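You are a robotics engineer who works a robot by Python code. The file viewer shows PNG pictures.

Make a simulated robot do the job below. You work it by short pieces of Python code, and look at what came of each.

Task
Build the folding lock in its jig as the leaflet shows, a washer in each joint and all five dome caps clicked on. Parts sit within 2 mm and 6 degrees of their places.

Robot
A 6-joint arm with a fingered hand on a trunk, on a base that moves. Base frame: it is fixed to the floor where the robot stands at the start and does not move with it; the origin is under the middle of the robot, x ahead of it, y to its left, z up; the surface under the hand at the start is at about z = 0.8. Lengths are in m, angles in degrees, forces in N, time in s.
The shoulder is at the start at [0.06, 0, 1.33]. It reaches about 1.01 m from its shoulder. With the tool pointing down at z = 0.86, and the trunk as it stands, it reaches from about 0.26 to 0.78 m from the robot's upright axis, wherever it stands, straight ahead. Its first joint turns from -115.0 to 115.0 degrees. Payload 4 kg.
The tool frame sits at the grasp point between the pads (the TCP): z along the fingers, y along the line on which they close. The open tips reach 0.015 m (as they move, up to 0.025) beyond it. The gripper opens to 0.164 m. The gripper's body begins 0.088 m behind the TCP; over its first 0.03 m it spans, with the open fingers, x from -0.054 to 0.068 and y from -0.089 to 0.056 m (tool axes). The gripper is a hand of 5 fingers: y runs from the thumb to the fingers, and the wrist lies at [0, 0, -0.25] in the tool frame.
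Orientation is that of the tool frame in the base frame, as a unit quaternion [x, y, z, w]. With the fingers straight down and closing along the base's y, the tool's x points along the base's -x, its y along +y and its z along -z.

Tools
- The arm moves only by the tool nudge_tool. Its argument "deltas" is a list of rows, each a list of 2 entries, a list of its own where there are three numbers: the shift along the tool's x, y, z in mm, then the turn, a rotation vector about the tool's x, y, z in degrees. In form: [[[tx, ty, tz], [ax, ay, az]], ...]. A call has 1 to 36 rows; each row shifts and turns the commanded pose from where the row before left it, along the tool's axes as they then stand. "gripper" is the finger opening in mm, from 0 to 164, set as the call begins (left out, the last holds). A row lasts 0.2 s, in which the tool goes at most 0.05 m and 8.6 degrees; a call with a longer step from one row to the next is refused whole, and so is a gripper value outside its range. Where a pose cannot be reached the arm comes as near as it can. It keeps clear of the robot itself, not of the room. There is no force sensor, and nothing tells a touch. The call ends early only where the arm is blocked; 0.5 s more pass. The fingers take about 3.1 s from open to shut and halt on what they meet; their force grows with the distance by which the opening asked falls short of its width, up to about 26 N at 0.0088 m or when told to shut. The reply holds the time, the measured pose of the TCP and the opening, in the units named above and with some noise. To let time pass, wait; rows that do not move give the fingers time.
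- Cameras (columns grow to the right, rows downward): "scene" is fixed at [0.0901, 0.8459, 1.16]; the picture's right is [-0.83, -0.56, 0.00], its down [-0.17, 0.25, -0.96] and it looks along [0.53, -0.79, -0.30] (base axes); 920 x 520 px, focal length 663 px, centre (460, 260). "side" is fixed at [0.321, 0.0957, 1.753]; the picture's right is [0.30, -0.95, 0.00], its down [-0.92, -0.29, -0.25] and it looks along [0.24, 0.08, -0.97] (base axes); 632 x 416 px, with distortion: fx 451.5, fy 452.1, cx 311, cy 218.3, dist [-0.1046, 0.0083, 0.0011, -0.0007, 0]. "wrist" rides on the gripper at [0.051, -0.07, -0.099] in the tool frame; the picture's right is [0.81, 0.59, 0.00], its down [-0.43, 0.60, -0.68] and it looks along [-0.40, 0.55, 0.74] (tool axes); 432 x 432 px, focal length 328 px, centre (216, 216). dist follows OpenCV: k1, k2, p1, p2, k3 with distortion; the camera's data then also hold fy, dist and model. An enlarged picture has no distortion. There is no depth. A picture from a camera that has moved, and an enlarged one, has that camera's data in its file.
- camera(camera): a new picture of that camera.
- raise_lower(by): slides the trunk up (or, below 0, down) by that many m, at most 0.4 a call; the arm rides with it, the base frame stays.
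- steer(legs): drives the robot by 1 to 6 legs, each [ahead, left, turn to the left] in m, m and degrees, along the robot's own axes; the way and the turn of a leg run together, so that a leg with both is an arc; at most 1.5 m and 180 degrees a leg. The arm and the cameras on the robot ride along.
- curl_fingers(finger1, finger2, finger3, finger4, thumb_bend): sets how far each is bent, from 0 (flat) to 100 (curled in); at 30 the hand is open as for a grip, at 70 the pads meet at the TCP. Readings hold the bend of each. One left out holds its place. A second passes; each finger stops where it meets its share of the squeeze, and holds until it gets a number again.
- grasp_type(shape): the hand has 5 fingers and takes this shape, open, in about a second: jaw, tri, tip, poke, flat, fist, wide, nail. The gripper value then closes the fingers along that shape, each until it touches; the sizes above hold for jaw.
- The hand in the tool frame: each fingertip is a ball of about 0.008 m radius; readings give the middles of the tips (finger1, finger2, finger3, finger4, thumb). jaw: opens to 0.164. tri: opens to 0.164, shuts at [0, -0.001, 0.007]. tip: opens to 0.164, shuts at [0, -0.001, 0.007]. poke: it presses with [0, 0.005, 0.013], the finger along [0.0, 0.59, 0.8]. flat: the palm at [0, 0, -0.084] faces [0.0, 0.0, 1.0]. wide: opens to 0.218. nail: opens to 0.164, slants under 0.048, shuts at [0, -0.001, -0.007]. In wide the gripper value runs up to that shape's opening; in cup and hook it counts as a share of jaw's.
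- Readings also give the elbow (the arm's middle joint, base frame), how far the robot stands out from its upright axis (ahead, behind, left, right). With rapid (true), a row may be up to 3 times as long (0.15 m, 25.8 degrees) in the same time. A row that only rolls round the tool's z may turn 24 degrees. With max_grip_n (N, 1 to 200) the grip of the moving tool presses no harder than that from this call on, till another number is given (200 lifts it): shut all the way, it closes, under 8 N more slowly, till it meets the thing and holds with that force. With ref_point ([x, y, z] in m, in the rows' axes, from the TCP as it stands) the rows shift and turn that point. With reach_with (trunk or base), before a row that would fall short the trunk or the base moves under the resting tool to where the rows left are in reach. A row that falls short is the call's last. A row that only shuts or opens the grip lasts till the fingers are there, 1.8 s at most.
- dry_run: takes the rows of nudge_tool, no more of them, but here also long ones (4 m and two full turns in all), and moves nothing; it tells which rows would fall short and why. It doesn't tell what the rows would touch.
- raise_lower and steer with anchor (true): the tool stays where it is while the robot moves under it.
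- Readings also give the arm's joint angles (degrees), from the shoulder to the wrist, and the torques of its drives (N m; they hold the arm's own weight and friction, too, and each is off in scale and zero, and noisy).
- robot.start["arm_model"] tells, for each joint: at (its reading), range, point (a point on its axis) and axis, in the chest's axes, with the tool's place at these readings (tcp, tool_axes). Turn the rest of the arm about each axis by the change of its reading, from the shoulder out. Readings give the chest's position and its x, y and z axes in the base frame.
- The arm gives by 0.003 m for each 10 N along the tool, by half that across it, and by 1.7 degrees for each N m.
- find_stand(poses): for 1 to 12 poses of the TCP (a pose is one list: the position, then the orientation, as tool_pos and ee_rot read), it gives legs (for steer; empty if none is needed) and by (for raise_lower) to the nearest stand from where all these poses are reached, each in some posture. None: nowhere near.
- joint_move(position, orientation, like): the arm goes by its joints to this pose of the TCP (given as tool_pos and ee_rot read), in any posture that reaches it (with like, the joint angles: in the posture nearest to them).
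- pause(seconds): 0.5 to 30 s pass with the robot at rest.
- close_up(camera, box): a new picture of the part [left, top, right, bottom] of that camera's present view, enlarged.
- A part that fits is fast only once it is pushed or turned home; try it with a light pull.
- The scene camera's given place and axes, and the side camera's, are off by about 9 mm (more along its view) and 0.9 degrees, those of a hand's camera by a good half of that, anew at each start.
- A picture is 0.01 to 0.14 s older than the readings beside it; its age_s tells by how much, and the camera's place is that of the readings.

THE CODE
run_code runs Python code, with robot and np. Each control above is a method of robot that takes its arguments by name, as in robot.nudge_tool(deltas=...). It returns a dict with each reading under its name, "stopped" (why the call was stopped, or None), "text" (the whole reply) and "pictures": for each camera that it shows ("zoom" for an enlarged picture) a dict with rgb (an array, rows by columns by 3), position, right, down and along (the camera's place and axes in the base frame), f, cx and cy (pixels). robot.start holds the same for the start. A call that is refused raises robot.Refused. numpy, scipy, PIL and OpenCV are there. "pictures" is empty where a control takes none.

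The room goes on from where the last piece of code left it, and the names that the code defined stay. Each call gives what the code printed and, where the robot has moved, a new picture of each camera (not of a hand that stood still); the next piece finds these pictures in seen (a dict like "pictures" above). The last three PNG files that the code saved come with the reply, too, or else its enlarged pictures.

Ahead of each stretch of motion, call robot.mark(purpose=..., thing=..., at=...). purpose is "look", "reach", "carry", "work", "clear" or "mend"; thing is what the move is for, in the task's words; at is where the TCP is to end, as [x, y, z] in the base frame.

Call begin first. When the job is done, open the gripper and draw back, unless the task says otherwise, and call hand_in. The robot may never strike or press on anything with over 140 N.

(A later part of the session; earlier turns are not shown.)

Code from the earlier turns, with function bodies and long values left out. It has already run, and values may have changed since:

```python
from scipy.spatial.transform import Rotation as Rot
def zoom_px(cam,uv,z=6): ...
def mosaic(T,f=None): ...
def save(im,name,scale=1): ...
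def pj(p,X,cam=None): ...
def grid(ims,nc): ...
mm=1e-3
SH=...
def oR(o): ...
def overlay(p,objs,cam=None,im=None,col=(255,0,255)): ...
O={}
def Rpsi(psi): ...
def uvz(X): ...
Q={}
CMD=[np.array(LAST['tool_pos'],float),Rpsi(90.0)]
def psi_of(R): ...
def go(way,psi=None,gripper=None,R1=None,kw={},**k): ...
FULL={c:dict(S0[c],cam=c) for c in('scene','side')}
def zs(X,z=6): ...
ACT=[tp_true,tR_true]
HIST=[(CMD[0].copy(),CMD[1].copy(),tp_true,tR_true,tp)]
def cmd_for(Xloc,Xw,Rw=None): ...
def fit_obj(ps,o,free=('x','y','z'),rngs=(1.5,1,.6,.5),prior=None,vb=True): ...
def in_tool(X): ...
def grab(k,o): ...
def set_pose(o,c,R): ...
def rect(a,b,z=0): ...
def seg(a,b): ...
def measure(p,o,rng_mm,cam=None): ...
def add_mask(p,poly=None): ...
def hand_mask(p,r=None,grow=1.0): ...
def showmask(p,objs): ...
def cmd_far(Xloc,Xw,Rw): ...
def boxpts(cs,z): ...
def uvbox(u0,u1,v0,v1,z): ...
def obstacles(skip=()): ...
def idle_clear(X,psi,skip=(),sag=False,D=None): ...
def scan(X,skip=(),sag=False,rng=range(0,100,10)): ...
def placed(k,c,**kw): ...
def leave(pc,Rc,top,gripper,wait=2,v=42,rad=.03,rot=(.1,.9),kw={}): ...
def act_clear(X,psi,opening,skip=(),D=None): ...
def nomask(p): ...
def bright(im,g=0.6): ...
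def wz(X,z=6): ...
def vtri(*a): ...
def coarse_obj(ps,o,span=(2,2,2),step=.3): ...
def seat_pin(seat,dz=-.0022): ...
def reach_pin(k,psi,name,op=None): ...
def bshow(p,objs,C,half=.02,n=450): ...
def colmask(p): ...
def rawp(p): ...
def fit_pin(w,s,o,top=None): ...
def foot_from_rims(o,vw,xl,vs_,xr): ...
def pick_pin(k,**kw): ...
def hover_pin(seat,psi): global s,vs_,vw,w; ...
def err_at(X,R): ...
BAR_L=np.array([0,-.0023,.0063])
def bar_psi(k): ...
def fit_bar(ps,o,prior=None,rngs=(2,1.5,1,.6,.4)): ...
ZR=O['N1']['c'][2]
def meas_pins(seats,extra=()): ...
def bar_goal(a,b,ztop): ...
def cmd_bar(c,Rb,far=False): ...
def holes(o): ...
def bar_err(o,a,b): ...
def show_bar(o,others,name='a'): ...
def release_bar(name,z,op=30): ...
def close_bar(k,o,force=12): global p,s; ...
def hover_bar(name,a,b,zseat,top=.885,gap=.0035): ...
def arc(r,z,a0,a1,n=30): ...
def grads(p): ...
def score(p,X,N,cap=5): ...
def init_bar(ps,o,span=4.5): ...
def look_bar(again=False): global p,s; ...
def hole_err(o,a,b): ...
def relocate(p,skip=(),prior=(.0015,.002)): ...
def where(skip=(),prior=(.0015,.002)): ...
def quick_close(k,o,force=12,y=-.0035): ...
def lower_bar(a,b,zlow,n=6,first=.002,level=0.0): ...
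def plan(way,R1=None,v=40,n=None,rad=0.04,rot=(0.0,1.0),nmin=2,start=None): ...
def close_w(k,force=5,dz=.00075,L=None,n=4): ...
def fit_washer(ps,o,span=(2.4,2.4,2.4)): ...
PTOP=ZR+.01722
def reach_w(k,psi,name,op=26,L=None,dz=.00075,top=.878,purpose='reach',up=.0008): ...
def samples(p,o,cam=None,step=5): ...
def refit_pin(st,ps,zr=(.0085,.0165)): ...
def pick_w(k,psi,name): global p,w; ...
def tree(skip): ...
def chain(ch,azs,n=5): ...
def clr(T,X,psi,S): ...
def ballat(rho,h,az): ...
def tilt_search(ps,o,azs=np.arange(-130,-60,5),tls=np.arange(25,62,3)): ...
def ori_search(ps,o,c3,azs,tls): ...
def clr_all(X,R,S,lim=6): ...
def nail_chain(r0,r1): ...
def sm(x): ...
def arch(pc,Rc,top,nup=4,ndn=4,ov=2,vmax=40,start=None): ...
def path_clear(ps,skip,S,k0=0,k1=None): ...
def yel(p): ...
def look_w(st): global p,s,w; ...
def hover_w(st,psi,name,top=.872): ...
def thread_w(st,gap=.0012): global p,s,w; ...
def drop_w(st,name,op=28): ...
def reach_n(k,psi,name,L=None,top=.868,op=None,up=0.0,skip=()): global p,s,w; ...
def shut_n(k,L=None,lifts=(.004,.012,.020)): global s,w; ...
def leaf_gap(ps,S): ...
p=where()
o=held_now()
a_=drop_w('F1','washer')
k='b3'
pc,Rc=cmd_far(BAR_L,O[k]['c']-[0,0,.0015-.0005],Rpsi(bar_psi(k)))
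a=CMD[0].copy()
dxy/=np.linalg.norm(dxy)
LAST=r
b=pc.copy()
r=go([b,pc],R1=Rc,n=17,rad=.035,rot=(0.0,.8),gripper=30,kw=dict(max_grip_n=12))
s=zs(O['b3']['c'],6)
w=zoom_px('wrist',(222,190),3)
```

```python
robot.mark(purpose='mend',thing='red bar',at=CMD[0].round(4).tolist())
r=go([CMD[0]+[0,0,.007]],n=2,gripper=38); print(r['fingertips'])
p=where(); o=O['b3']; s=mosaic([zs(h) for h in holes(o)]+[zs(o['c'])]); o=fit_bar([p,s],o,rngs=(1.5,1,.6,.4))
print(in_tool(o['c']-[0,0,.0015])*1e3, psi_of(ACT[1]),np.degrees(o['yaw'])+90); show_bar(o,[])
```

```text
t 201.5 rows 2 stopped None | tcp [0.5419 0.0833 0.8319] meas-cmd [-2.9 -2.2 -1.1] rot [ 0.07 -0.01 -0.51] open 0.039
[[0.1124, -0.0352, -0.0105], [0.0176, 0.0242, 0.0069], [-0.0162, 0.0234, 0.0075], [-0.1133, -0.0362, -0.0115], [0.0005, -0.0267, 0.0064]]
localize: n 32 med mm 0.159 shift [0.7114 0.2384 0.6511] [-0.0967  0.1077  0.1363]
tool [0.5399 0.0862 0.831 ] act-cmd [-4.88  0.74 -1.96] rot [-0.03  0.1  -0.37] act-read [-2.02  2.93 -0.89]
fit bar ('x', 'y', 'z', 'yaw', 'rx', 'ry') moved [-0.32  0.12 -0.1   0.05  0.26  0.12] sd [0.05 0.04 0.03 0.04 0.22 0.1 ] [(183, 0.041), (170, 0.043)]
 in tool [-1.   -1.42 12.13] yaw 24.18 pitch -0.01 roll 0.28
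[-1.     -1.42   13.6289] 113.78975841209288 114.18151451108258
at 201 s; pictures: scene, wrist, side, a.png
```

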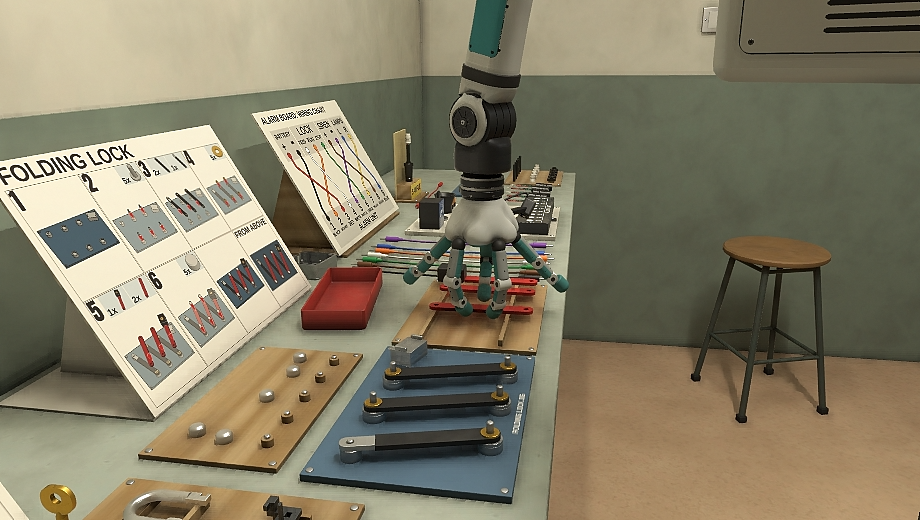

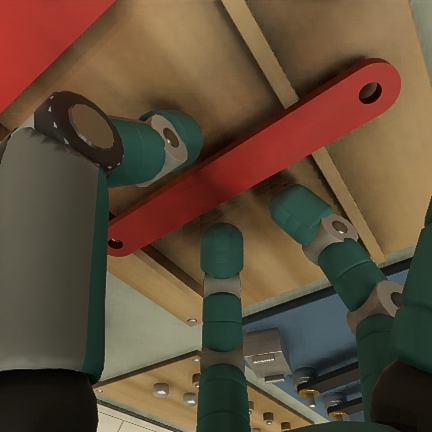

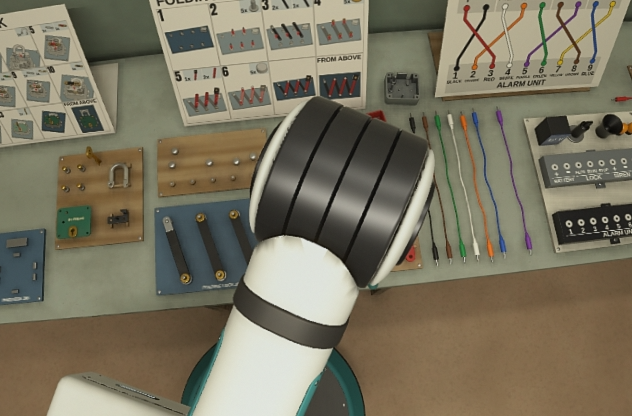

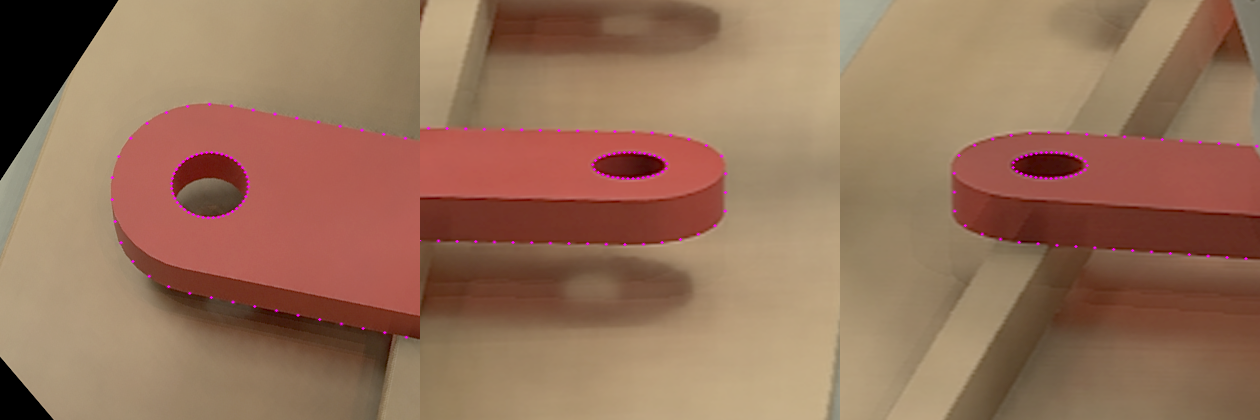

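```python
O['b3'].update(c=o['c'],yaw=o['yaw']); O['b3']['c'][2]=.819
pc,Rc=cmd_for(BAR_L+[0,-.0003,0],O['b3']['c']-[0,0,.0015],Rpsi(bar_psi('b3')))
robot.mark(purpose='reach',thing='red bar',at=pc.round(4).tolist())
r=go([pc],R1=Rc,n=3); p=where(); L=in_tool(O['b3']['c']-[0,0,.0015]); print(L*1e3,r['fingertips'])
assert np.linalg.norm(L-BAR_L)<.002
quick_close('b3',O['b3'])
w=zoom_px('wrist',(222,190),3); save(bright(w),'a')
```

```text
t 202.5 rows 3 stopped None | tcp [0.5434 0.0869 0.8264] meas-cmd [-1.8 -0.1  0.6] rot [ 0.08  0.12 -0.32] open 0.0384
localize: n 28 med mm 0.136 shift [0.4124 0.2145 0.1602] [-0.1047 -0.0226  0.0705]
tool [0.5406 0.0879 0.8241] act-cmd [-4.57  0.94 -1.71] rot [-0.02  0.1  -0.25] act-read [-2.76  1.02 -2.35]
[ 0.3721 -2.6497  6.5546] [[0.1124, -0.0352, -0.0105], [0.0163, 0.0216, 0.0067], [-0.0161, 0.0216, 0.0066], [-0.1133, -0.0362, -0.0115], [0.0005, -0.0267, 0.0064]]
t 204.2 rows 3 stopped None | tcp [0.5435 0.0868 0.8261] meas-cmd [-1.7 -0.2  0.3] rot [ 0.08  0.12 -0.32] open 0.021
[[0.1007, -0.0336, -0.0007], [0.0095, 0.0139, 0.0059], [-0.0086, 0.0132, 0.0064], [-0.1019, -0.033, -0.0012], [0.0, -0.0173, 0.006]]
at 204 s; pictures: scene, wrist, side, a.png
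```

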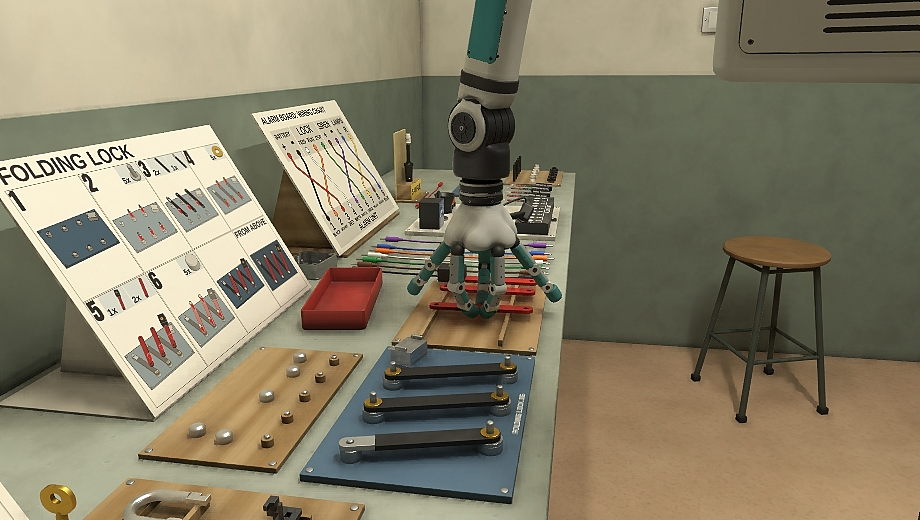

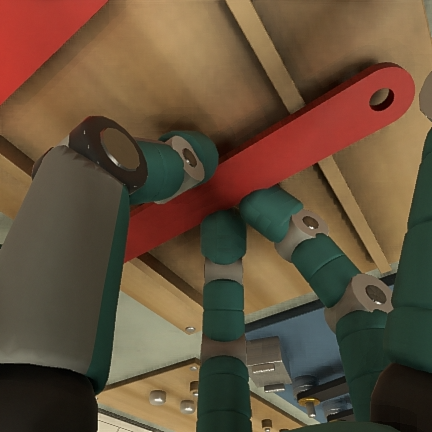

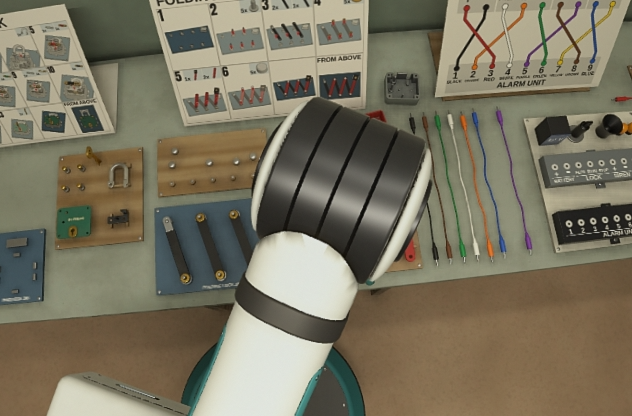

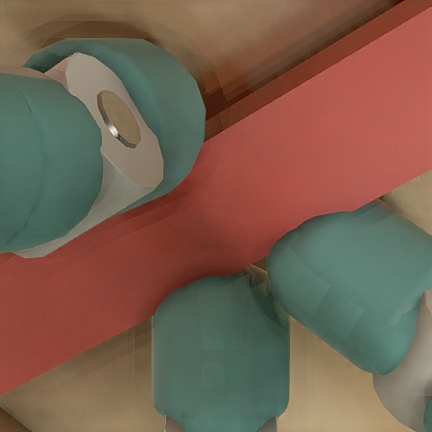

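```python
meas_pins(['N1','F1','N2','F2'])
o=hover_bar('red bar',O['p1']['c'],O['p4']['c'],ZR+.0115,top=.882); show_bar(o,[O['p1'],O['p4']])
```

```text
N1 [ 0.34  0.17 -2.78]
F1 [ 0.61 -0.42 -2.75]
N2 [ 0.04 -0.2  -2.78]
F2 [-0.31  0.06 -2.75]
t 207.8 rows 16 stopped None | tcp [0.4225 0.3827 0.8502] meas-cmd [-1.1 -2.1 -0.1] rot [-0.15  0.38 -0.43] open 0.0203
[[0.0889, -0.0283, 0.0053], [0.0097, 0.0135, 0.006], [-0.01, 0.0127, 0.0061], [-0.0895, -0.0291, 0.0045], [-0.0006, -0.0187, 0.006]]
localize: n 14 med mm 0.086 shift [ 0.0362 -0.6162 -0.6234] [0.2519 0.0571 0.0169]
tool [0.419  0.3859 0.8477] act-cmd [-4.64  1.09 -2.58] rot [ 0.1   0.43 -0.41] act-read [-3.54  3.16 -2.49]
fit bar ('x', 'y', 'z', 'yaw', 'rx', 'ry') moved [-0.25 -0.35 -0.1  -0.27  1.35  0.14] sd [0.06 0.04 0.03 0.04 0.22 0.04] [(122, 0.054), (135, 0.053)]
 in tool [-0.28 -4.09  3.87] yaw 5.38 pitch 0.13 roll 1.5
   near hole - pin (u,v) mm [0.8  0.02] top above seat ring 24.83
   far hole - pin (u,v) mm [-0.51 -2.43] top above seat ring 25.13
at 208 s; pictures: scene, wrist, side, a.png
```

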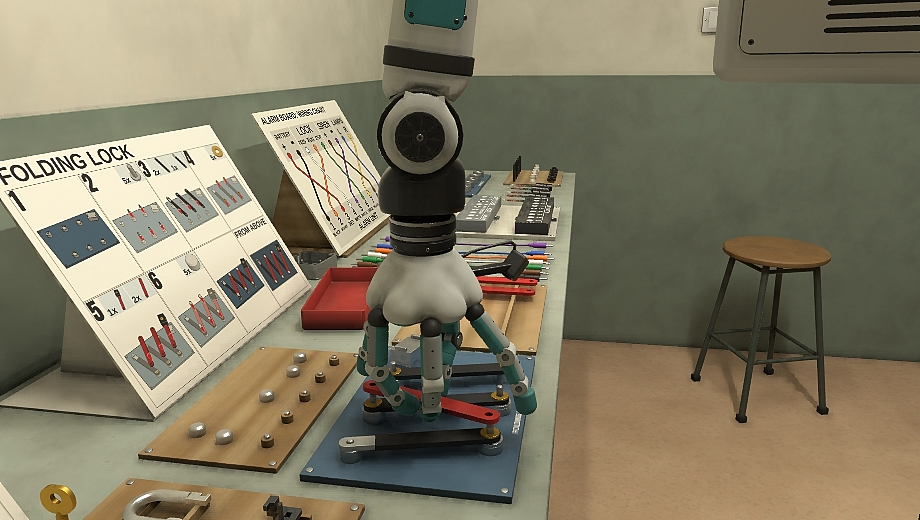

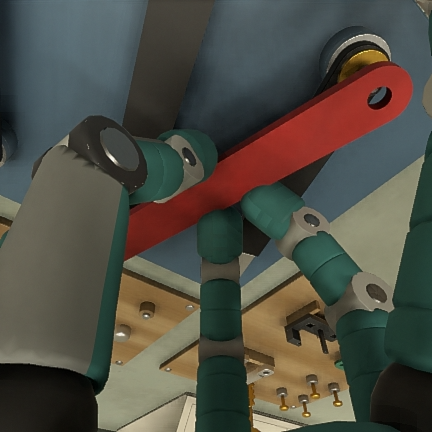

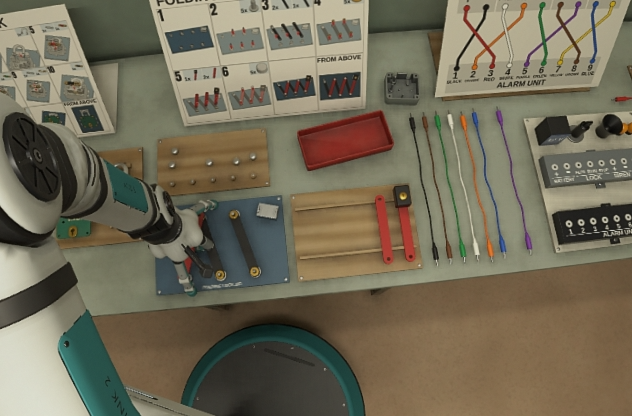

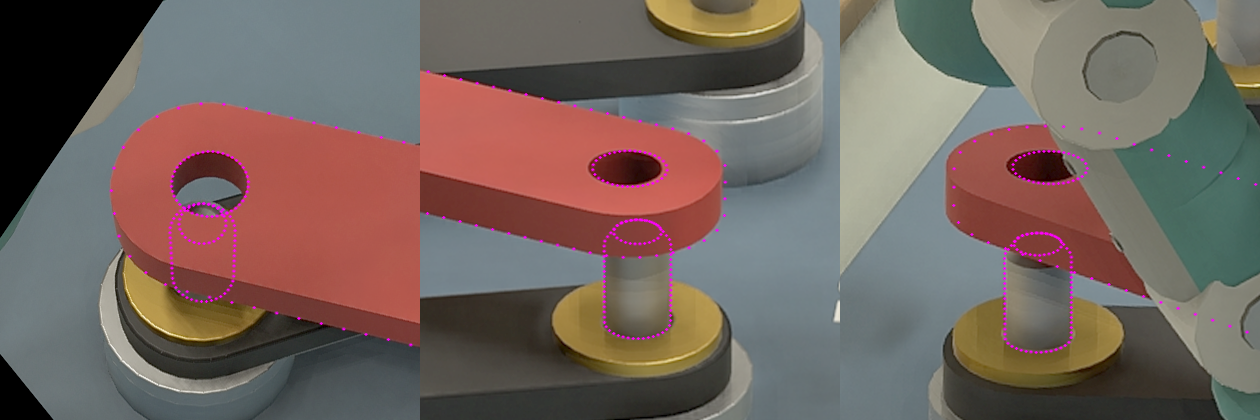

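```python
def ends_fit(o,ps_near,ps_far):
    R=oR(o); out=[]
    for sg,ps_ in((-1,ps_near),(1,ps_far)):
        h=dict(o,t='barend',c=o['c']+sg*R[:,0]*.065)
        if sg>0: h['yaw']=o['yaw']+np.pi; h['rx']=-o.get('rx',0); h['ry']=-o.get('ry',0)
        out.append(h)
    return out
print(SH['barend'][0][1][:5]*1e3, len(SH['barend']))
o2=fit_bar([colmask(p),colmask(s)],o,rngs=(1.2,.9,.7,.5,.4)); bar_err(o2,O['p1']['c'],O['p4']['c']); show_bar(o2,[O['p1'],O['p4']])
hn,hf=ends_fit(o2,None,None)
hn2=fit_obj([colmask(p),colmask(s)],hn,rngs=(.8,.6,.4)); hf2=fit_obj([colmask(s)],hf,free=('x','y'),rngs=(.9,.6,.4),prior=dict(x=.0005,y=.0005))
print(uvz(hn2['c']-O['p1']['c'])*1e3,uvz(hf2['c']-O['p4']['c'])*1e3)
```

```text
[[4.     0.     0.    ]
 [3.9848 0.3486 0.    ]
 [3.9392 0.6946 0.    ]
 [3.8637 1.0353 0.    ]
 [3.7588 1.3681 0.    ]] 2
fit bar ('x', 'y', 'z', 'yaw', 'rx', 'ry') moved [-0.04 -0.02 -0.01 -0.02  0.04  0.02] sd [0.05 0.04 0.03 0.04 0.23 0.04] [(152, 0.068), (137, 0.053)]
 in tool [-0.24 -4.11  3.88] yaw 5.36 pitch 0.12 roll 1.54
   near hole - pin (u,v) mm [0.76 0.04] top above seat ring 24.83
   far hole - pin (u,v) mm [-0.56 -2.45] top above seat ring 25.1
fit barend ('x', 'y', 'z') moved [0.16 0.02 0.01] sd [0.05 0.03 0.03] [(102, 0.084), (76, 0.05)]
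fit barend ('x', 'y') moved [ 0.82 -0.26] sd [0.08 0.06] [(38, 0.101)]
[ 0.9155 -0.0044 27.6217] [ 0.0997 -3.0113 27.8769]
at 208 s; pictures: a.png
```

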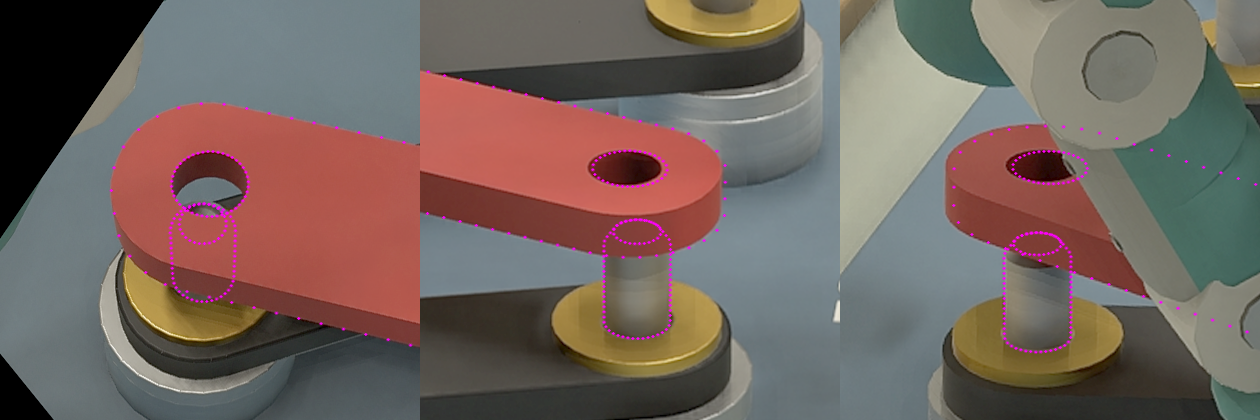

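```python
def from_ends(o,hn,hf):
    d=hf['c']-hn['c']; d/=np.linalg.norm(d); R=oR(o); y=np.cross(R[:,2],d); y/=np.linalg.norm(y); R2=np.c_[d,y,np.cross(d,y)]
    mid=(hn['c']+d*.065)*.7+(hf['c']-d*.065)*.3
    return set_pose(o,mid,R2)
def refine_ends(o):
    hn,hf=ends_fit(o,None,None)
    hn2=fit_obj([colmask(p),colmask(s)],hn,rngs=(.8,.6,.4),vb=False); hf2=fit_obj([colmask(s)],hf,free=('x','y'),rngs=(.9,.6,.4),prior=dict(x=.0005,y=.0005),vb=False)
    return from_ends(o,hn2,hf2)
o=from_ends(o2,hn2,hf2); bar_err(o,O['p1']['c'],O['p4']['c']); grab('b3',o)
r=lower_bar(O['p1']['c'],O['p4']['c'],PTOP+.005+.0012,n=2,first=.0006)
o=look_bar(); o=refine_ends(o); bar_err(o,O['p1']['c'],O['p4']['c']); grab('b3',o); show_bar(o,[O['p1'],O['p4']])
```

```text
near hole - pin (u,v) mm [ 1.1  -0.06] top above seat ring 24.84
   far hole - pin (u,v) mm [-0.33 -2.88] top above seat ring 25.1
t 208.3 rows 2 stopped None | tcp [0.4215 0.3844 0.8508] meas-cmd [-1.1 -1.5  1.9] rot [-0.01  0.04 -0.19] open 0.0203
localize: n 13 med mm 0.12 shift [ 0.0698 -0.4467 -1.3287] [ 0.3006  0.0203 -0.0123]
tool [0.4184 0.3871 0.8476] act-cmd [-4.15  1.17 -1.27] rot [ 0.29  0.06 -0.2 ] act-read [-3.08  2.71 -3.2 ]
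fit bar ('x', 'y', 'z', 'yaw', 'rx', 'ry') moved [ 0.08 -0.33  0.12 -0.31  0.09  0.  ] sd [0.05 0.04 0.03 0.04 0.23 0.05] [(122, 0.06), (160, 0.052)]
 in tool [-0.19 -3.99  4.04] yaw 6.99 pitch 0.52 roll 1.77
   near hole - pin (u,v) mm [ 0.4  -0.26] top above seat ring 24.11
   far hole - pin (u,v) mm [0.04 0.46] top above seat ring 25.28
at 208 s; pictures: scene, wrist, side, a.png
```

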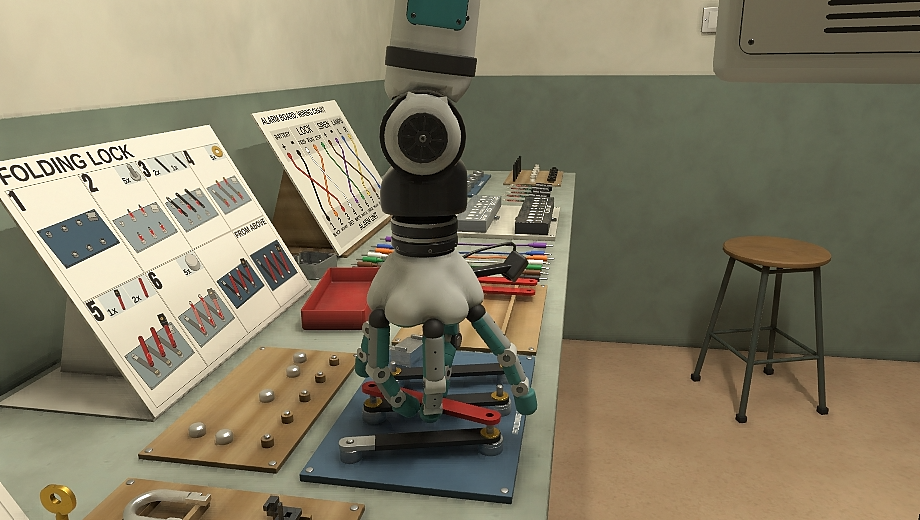

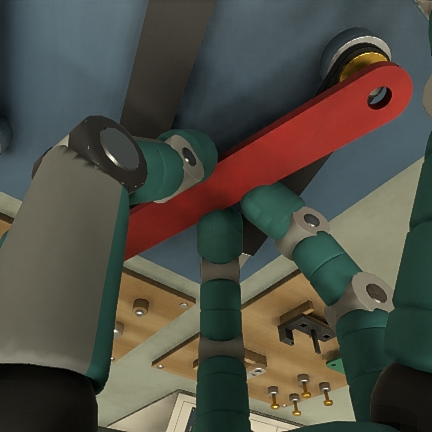

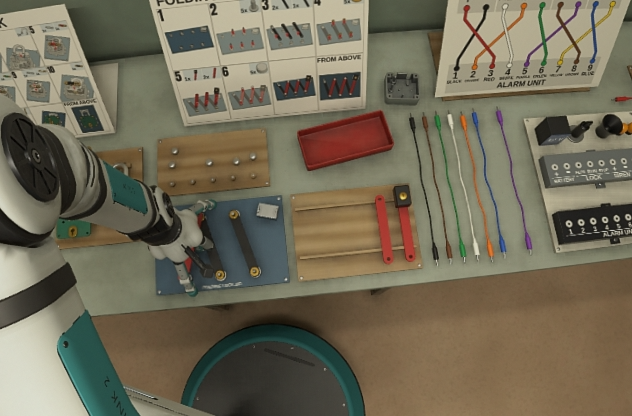

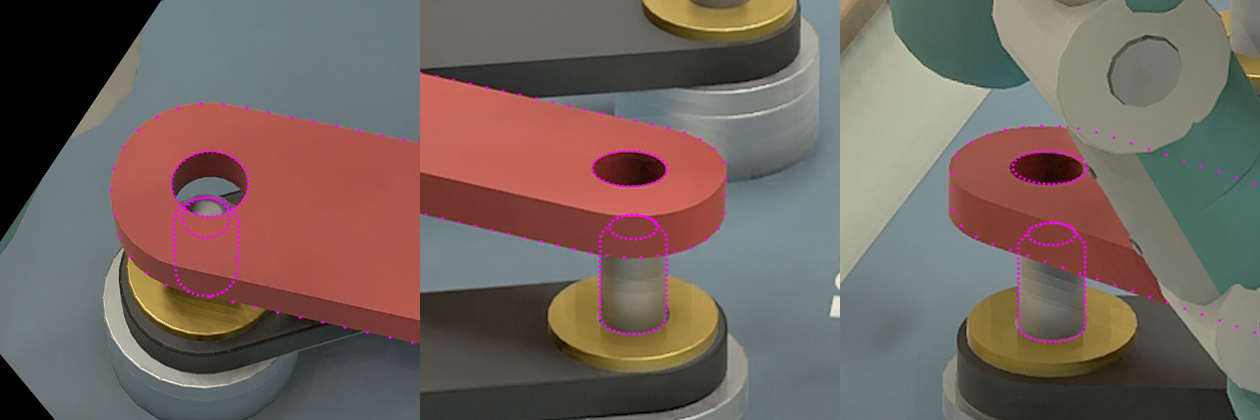

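```python
tq0=np.array(LAST['joint torques'])
r=lower_bar(O['p1']['c'],O['p4']['c'],ZR+.0115+.0032,n=5,first=.0015); print(r['fingertips'],np.array(r['joint torques'])-tq0)
o=look_bar(); bar_err(o,O['p1']['c'],O['p4']['c']); grab('b3',o); show_bar(o,[O['p1'],O['p4']])
```

```text
t 209.6 rows 5 stopped None | tcp [0.4214 0.3854 0.8395] meas-cmd [-1.  -0.4  0. ] rot [-0.01  0.04 -0.04] open 0.0208
[[0.0889, -0.0283, 0.0053], [0.0097, 0.0135, 0.006], [-0.01, 0.0127, 0.0061], [-0.0895, -0.0291, 0.0045], [-0.0006, -0.0187, 0.006]] [ 0.89 -1.42  0.19 -0.19  0.1  -0.21 -0.06]
localize: n 13 med mm 0.107 shift [ 0.0565 -0.5392 -0.4109] [0.2493 0.01   0.0104]
tool [0.4184 0.3875 0.8369] act-cmd [-4.07  1.76 -2.51] rot [ 0.24  0.05 -0.03] act-read [-3.04  2.13 -2.55]
fit bar ('x', 'y', 'z', 'yaw', 'rx', 'ry') moved [-0.23 -0.07 -0.07  0.04 -0.83 -0.2 ] sd [0.05 0.04 0.03 0.04 0.24 0.05] [(115, 0.048), (151, 0.086)]
 in tool [ 0.02 -4.16  3.66] yaw 6.83 pitch 1.67 roll 0.87
   near hole - pin (u,v) mm [0.27 0.21] top above seat ring 12.53
   far hole - pin (u,v) mm [-0.15  0.9 ] top above seat ring 16.32
at 210 s; pictures: scene, wrist, side, a.png
```

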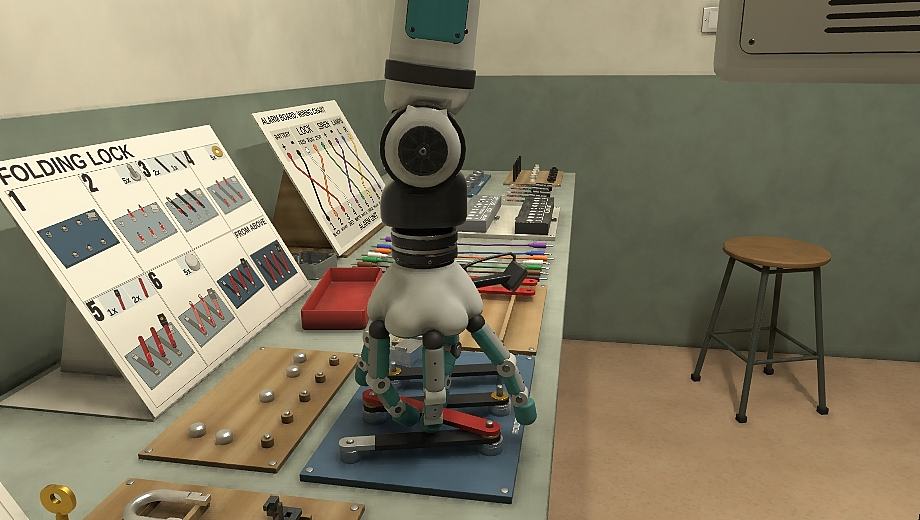

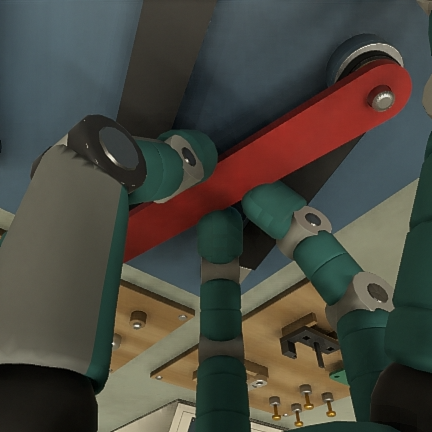

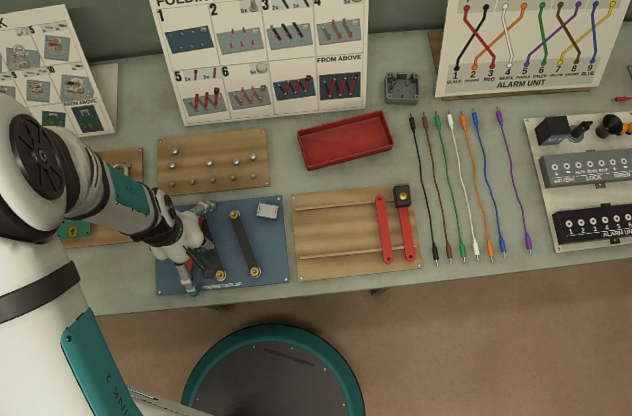

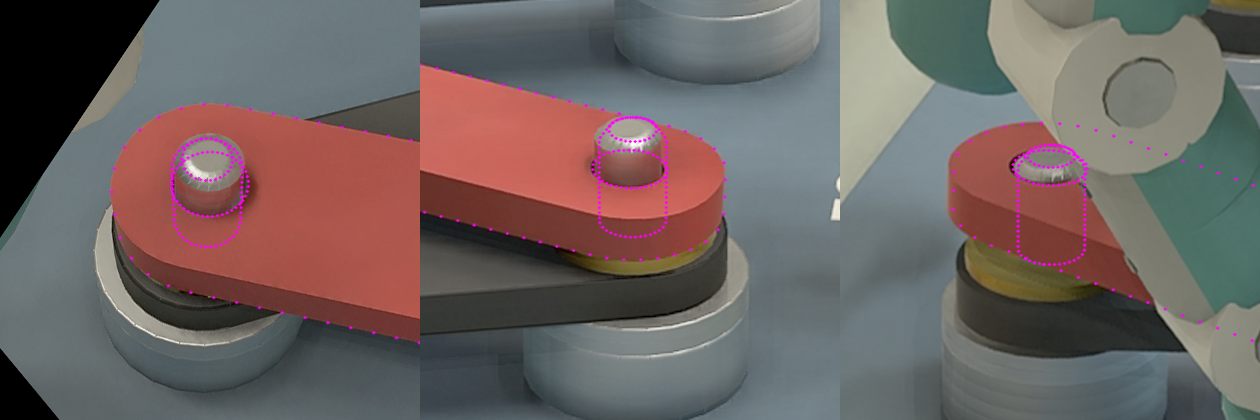

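```python
p,s=release_bar('red bar',ZR+.0115,op=27); print(LAST['fingertips']); show_bar(O['b3'],[O['p1'],O['p4']])
```

```text
t 210.9 rows 1 stopped None | tcp [0.4222 0.3854 0.8397] meas-cmd [-0.2 -0.4  0.2] rot [-0.01  0.04  0.07] open 0.0275
localize: n 13 med mm 0.094 shift [-0.1712 -0.457  -1.4858] [ 0.397   0.0076 -0.0838]
tool [0.4187 0.3879 0.8374] act-cmd [-3.69  2.09 -2.04] rot [ 0.38  0.05 -0.01] act-read [-3.46  2.47 -2.28]
fit bar ('x', 'y', 'z', 'yaw', 'rx', 'ry') moved [ 0.06  0.16  0.14 -0.07 -0.15 -0.02] sd [0.04 0.04 0.03 0.05 0.24 0.05] [(149, 0.087), (140, 0.084)]
 in tool [ 0.39 -4.33  6.9 ] yaw 6.75 pitch 0.0 roll -0.15
  ends above ring [np.float64(11.64), np.float64(11.65)]
[[0.0977, -0.0325, 0.0003], [0.012, 0.016, 0.0063], [-0.0111, 0.0153, 0.0061], [-0.0981, -0.0321, 0.0005], [0.0005, -0.021, 0.0061]]
at 211 s; pictures: scene, wrist, side, a.png
```

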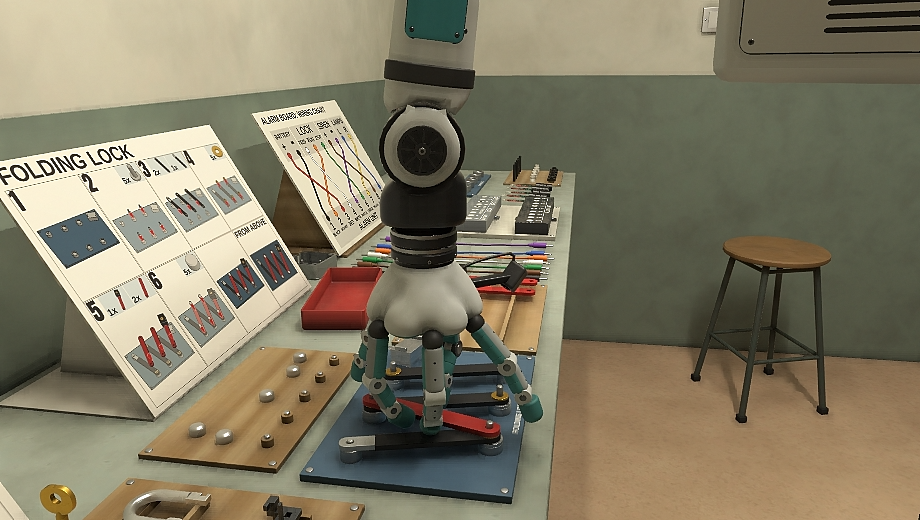

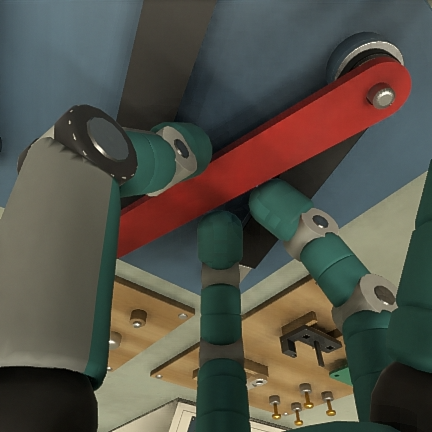

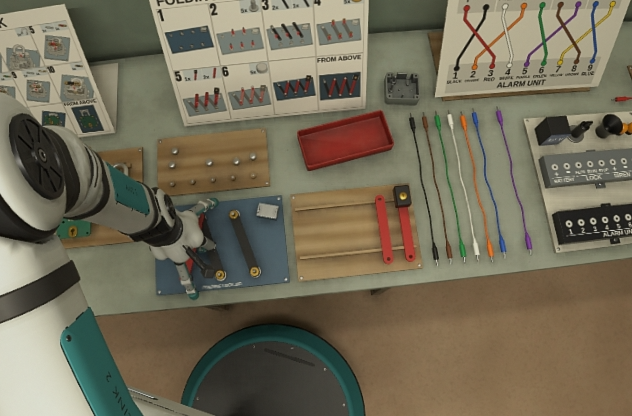

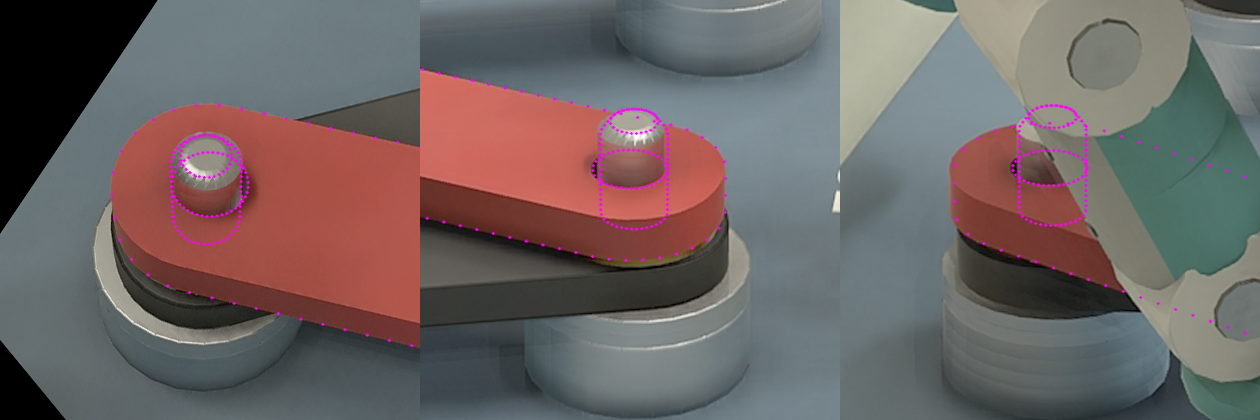

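```python
yaw6=np.radians(23.0); e6=np.array([np.cos(yaw6),np.sin(yaw6),0]); 
D=obstacles(('b5',)); L=np.array([(x,y,0) for x in np.arange(-10,110,3) for y in(-10,-5,0,5,10)])*mm; D['lockbar']=L@Rot.from_rotvec([0,0,yaw6]).as_matrix().T+O['b6n']['c']
psi=bar_psi('b5')
for op in(30,33,35,38):
    for yy in(-.0023,-.0033):
        X=O['b5']['c']+[0,0,-.0015+.0063]-Rpsi(psi)@np.array([0,yy+.0011,0]); print(op,yy,act_clear(X,psi,op,D=D))
s6=zs(O['b6n']['c']+e6*.075,6); sd6=zoom_px('side',pj(FULL['side'],O['b6n']['c']+e6*.07)[0],5) if 'side' in FULL else None
save(grid([bright(s6),bright(sd6)],2),'a')
print(Q.keys())
```

```text
30 -0.0023 (-1, 'lockbar')
30 -0.0033 (-1, 'lockbar')
33 -0.0023 (-3, 'lockbar')
33 -0.0033 (-2, 'lockbar')
35 -0.0023 (-3, 'lockbar')
35 -0.0033 (-3, 'lockbar')
38 -0.0023 (-4, 'lockbar')
38 -0.0033 (-4, 'lockbar')
dict_keys(['tray_fl', 'tray_nl', 'tray_fr', 'tray_nr', 'cr_fl', 'cr_nl', 'cr_nr', 'cr_fr', 'key', 'shackle', 'shackle2', 'bolt'])
at 211 s; pictures: a.png
```

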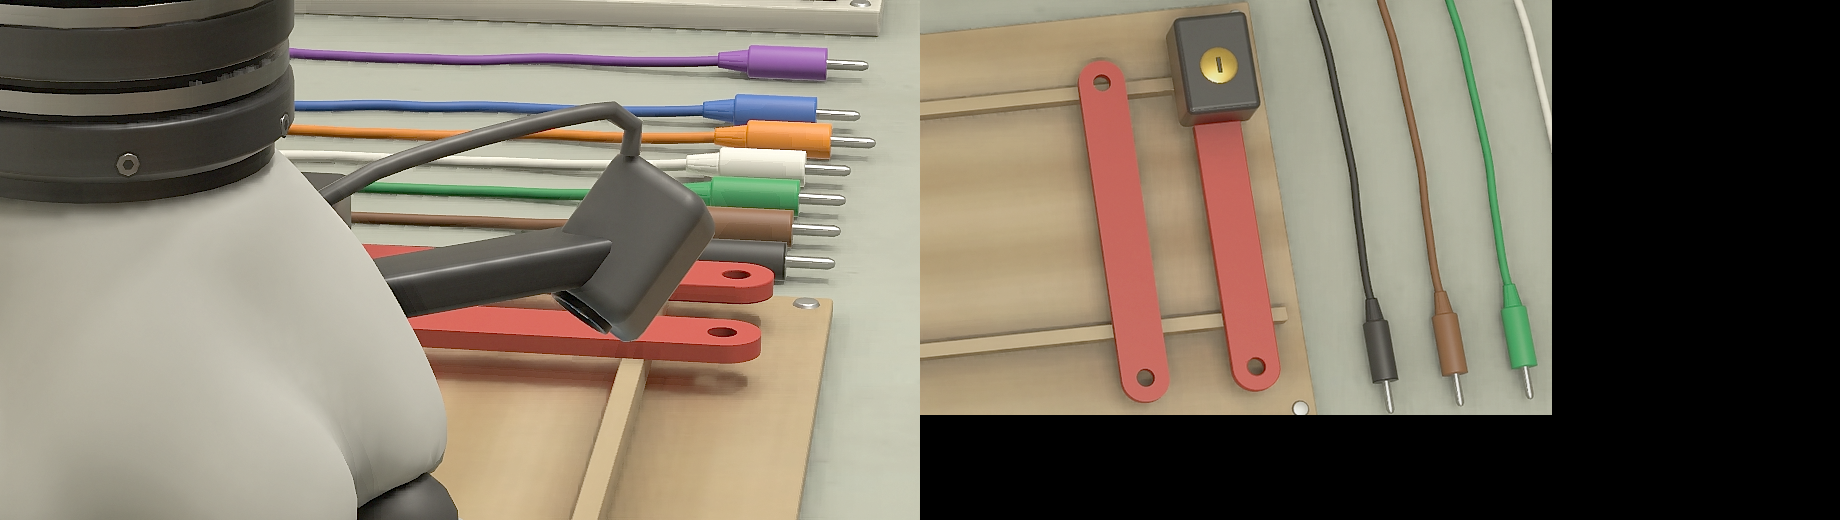

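```python
k='b5'; BL=np.array([0,-.0028,.0063]); pc,Rc=cmd_far(BL,O[k]['c']-[0,0,.0015-.012],Rpsi(bar_psi(k)))
robot.mark(purpose='reach',thing='red bar',at=(pc-[0,0,.012]).round(4).tolist())
r=leave(pc,Rc,.880,33,wait=0); print(r['fingertips'])
p=where(); o=O[k]; s=mosaic([zs(h) for h in holes(o)]+[zs(o['c'])]); o=fit_bar([p,s],o,rngs=(1.5,1,.6,.4))
print(in_tool(o['c']-[0,0,.0015])*1e3, psi_of(ACT[1]),np.degrees(o['yaw'])+90); show_bar(o,[])
```

```text
t 215.6 rows 18 stopped None | tcp [0.577  0.0118 0.8382] meas-cmd [-1.6 -0.4  0.7] rot [ 0.04 -0.09 -0.16] open 0.0345
[[0.1133, -0.0361, -0.0115], [0.0145, 0.0204, 0.0059], [-0.0138, 0.0192, 0.0066], [-0.1133, -0.0353, -0.0105], [-0.0001, -0.0242, 0.006]]
localize: n 29 med mm 0.197 shift [-0.003   0.2348  0.4268] [-0.1241 -0.0359  0.0549]
tool [0.5743 0.0138 0.836 ] act-cmd [-4.29  1.69 -1.43] rot [-0.08 -0.12 -0.1 ] act-read [-2.71  2.05 -2.15]
fit bar ('x', 'y', 'z', 'yaw', 'rx', 'ry') moved [-0.2   0.12  0.06  0.    0.08  0.05] sd [0.05 0.04 0.03 0.05 0.23 0.11] [(162, 0.061), (182, 0.049)]
 in tool [ 0.2  -2.61 17.01] yaw 22.87 pitch -0.02 roll 0.09
[ 0.2063 -2.6057 18.5109] 112.89946008055152 112.86567370708343
at 216 s; pictures: scene, wrist, side, a.png
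```

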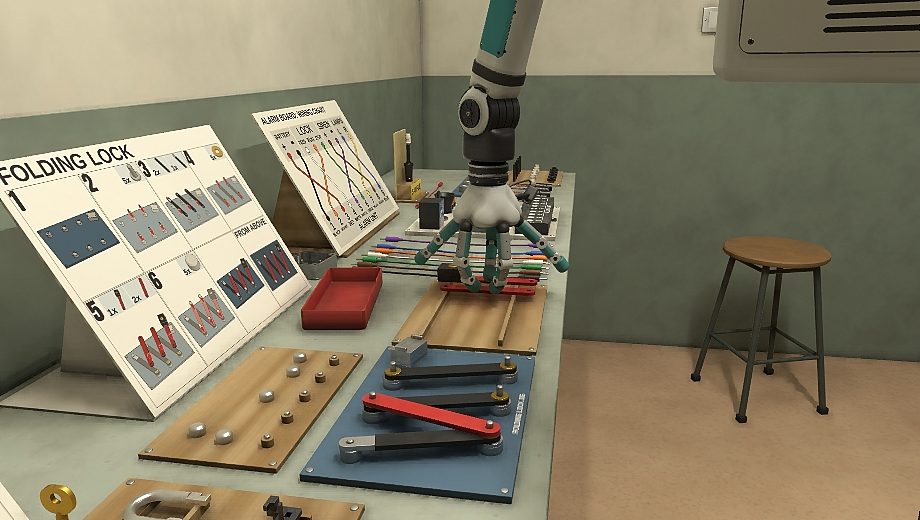

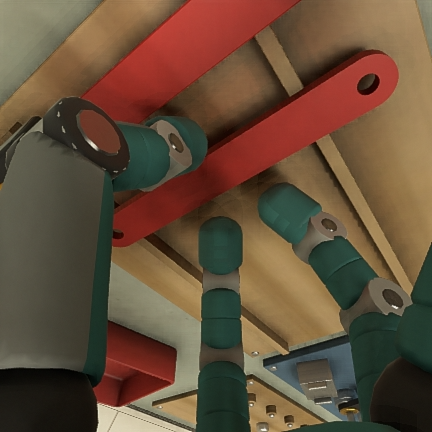

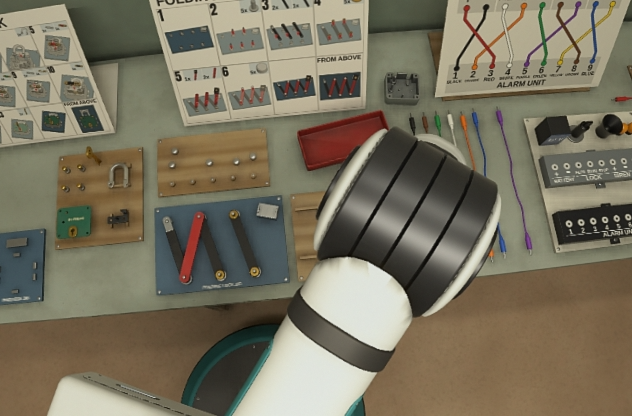

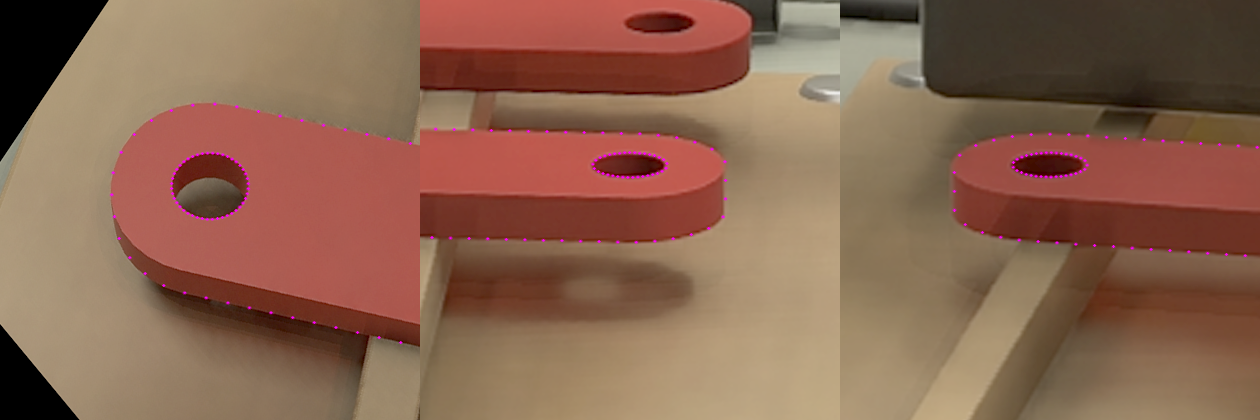

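```python
O['b5'].update(c=o['c'],yaw=o['yaw']); O['b5']['c'][2]=.819
pc,Rc=cmd_for(BL,O['b5']['c']-[0,0,.0015],Rpsi(bar_psi('b5')))
r=go([pc],R1=Rc,n=3); p=where(); L=in_tool(O['b5']['c']-[0,0,.0015]); print(L*1e3,r['fingertips'])
assert np.linalg.norm(L-BL)<.002
quick_close('b5',O['b5'],y=-.004)
meas_pins(['N2','F2','N3'])
w=zoom_px('wrist',(222,190),3); s=zs(O['b5']['c']); save(grid([bright(w),bright(s)],2),'a')
```

```text
t 216.6 rows 3 stopped None | tcp [0.5762 0.0107 0.8239] meas-cmd [-2.2 -1.5 -1.3] rot [ 0.1   0.15 -0.01] open 0.0345
localize: n 21 med mm 0.135 shift [0.4828 0.3954 0.5077] [-0.1756  0.0651 -0.0202]
tool [0.5741 0.0132 0.8231] act-cmd [-4.26  0.97 -2.09] rot [-0.08  0.21 -0.03] act-read [-2.06  2.5  -0.77]
[-0.2756 -2.1367  5.6268] [[0.1133, -0.0361, -0.0115], [0.0145, 0.0204, 0.0059], [-0.0138, 0.0192, 0.0066], [-0.1133, -0.0353, -0.0105], [-0.0001, -0.0242, 0.006]]
t 218.5 rows 3 stopped None | tcp [0.5761 0.0112 0.8242] meas-cmd [-2.3 -1.  -1. ] rot [ 0.12  0.03 -0.01] open 0.0208
[[0.0954, -0.0308, 0.0022], [0.0093, 0.0123, 0.0063], [-0.0082, 0.0141, 0.0051], [-0.0973, -0.0312, 0.0012], [0.0008, -0.0172, 0.0057]]
N2 [ 0.04 -0.19 -2.78]
F2 [-0.31  0.07 -2.75]
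N3 [-0.1   0.11 -2.76]
at 219 s; pictures: scene, wrist, side, a.png
```

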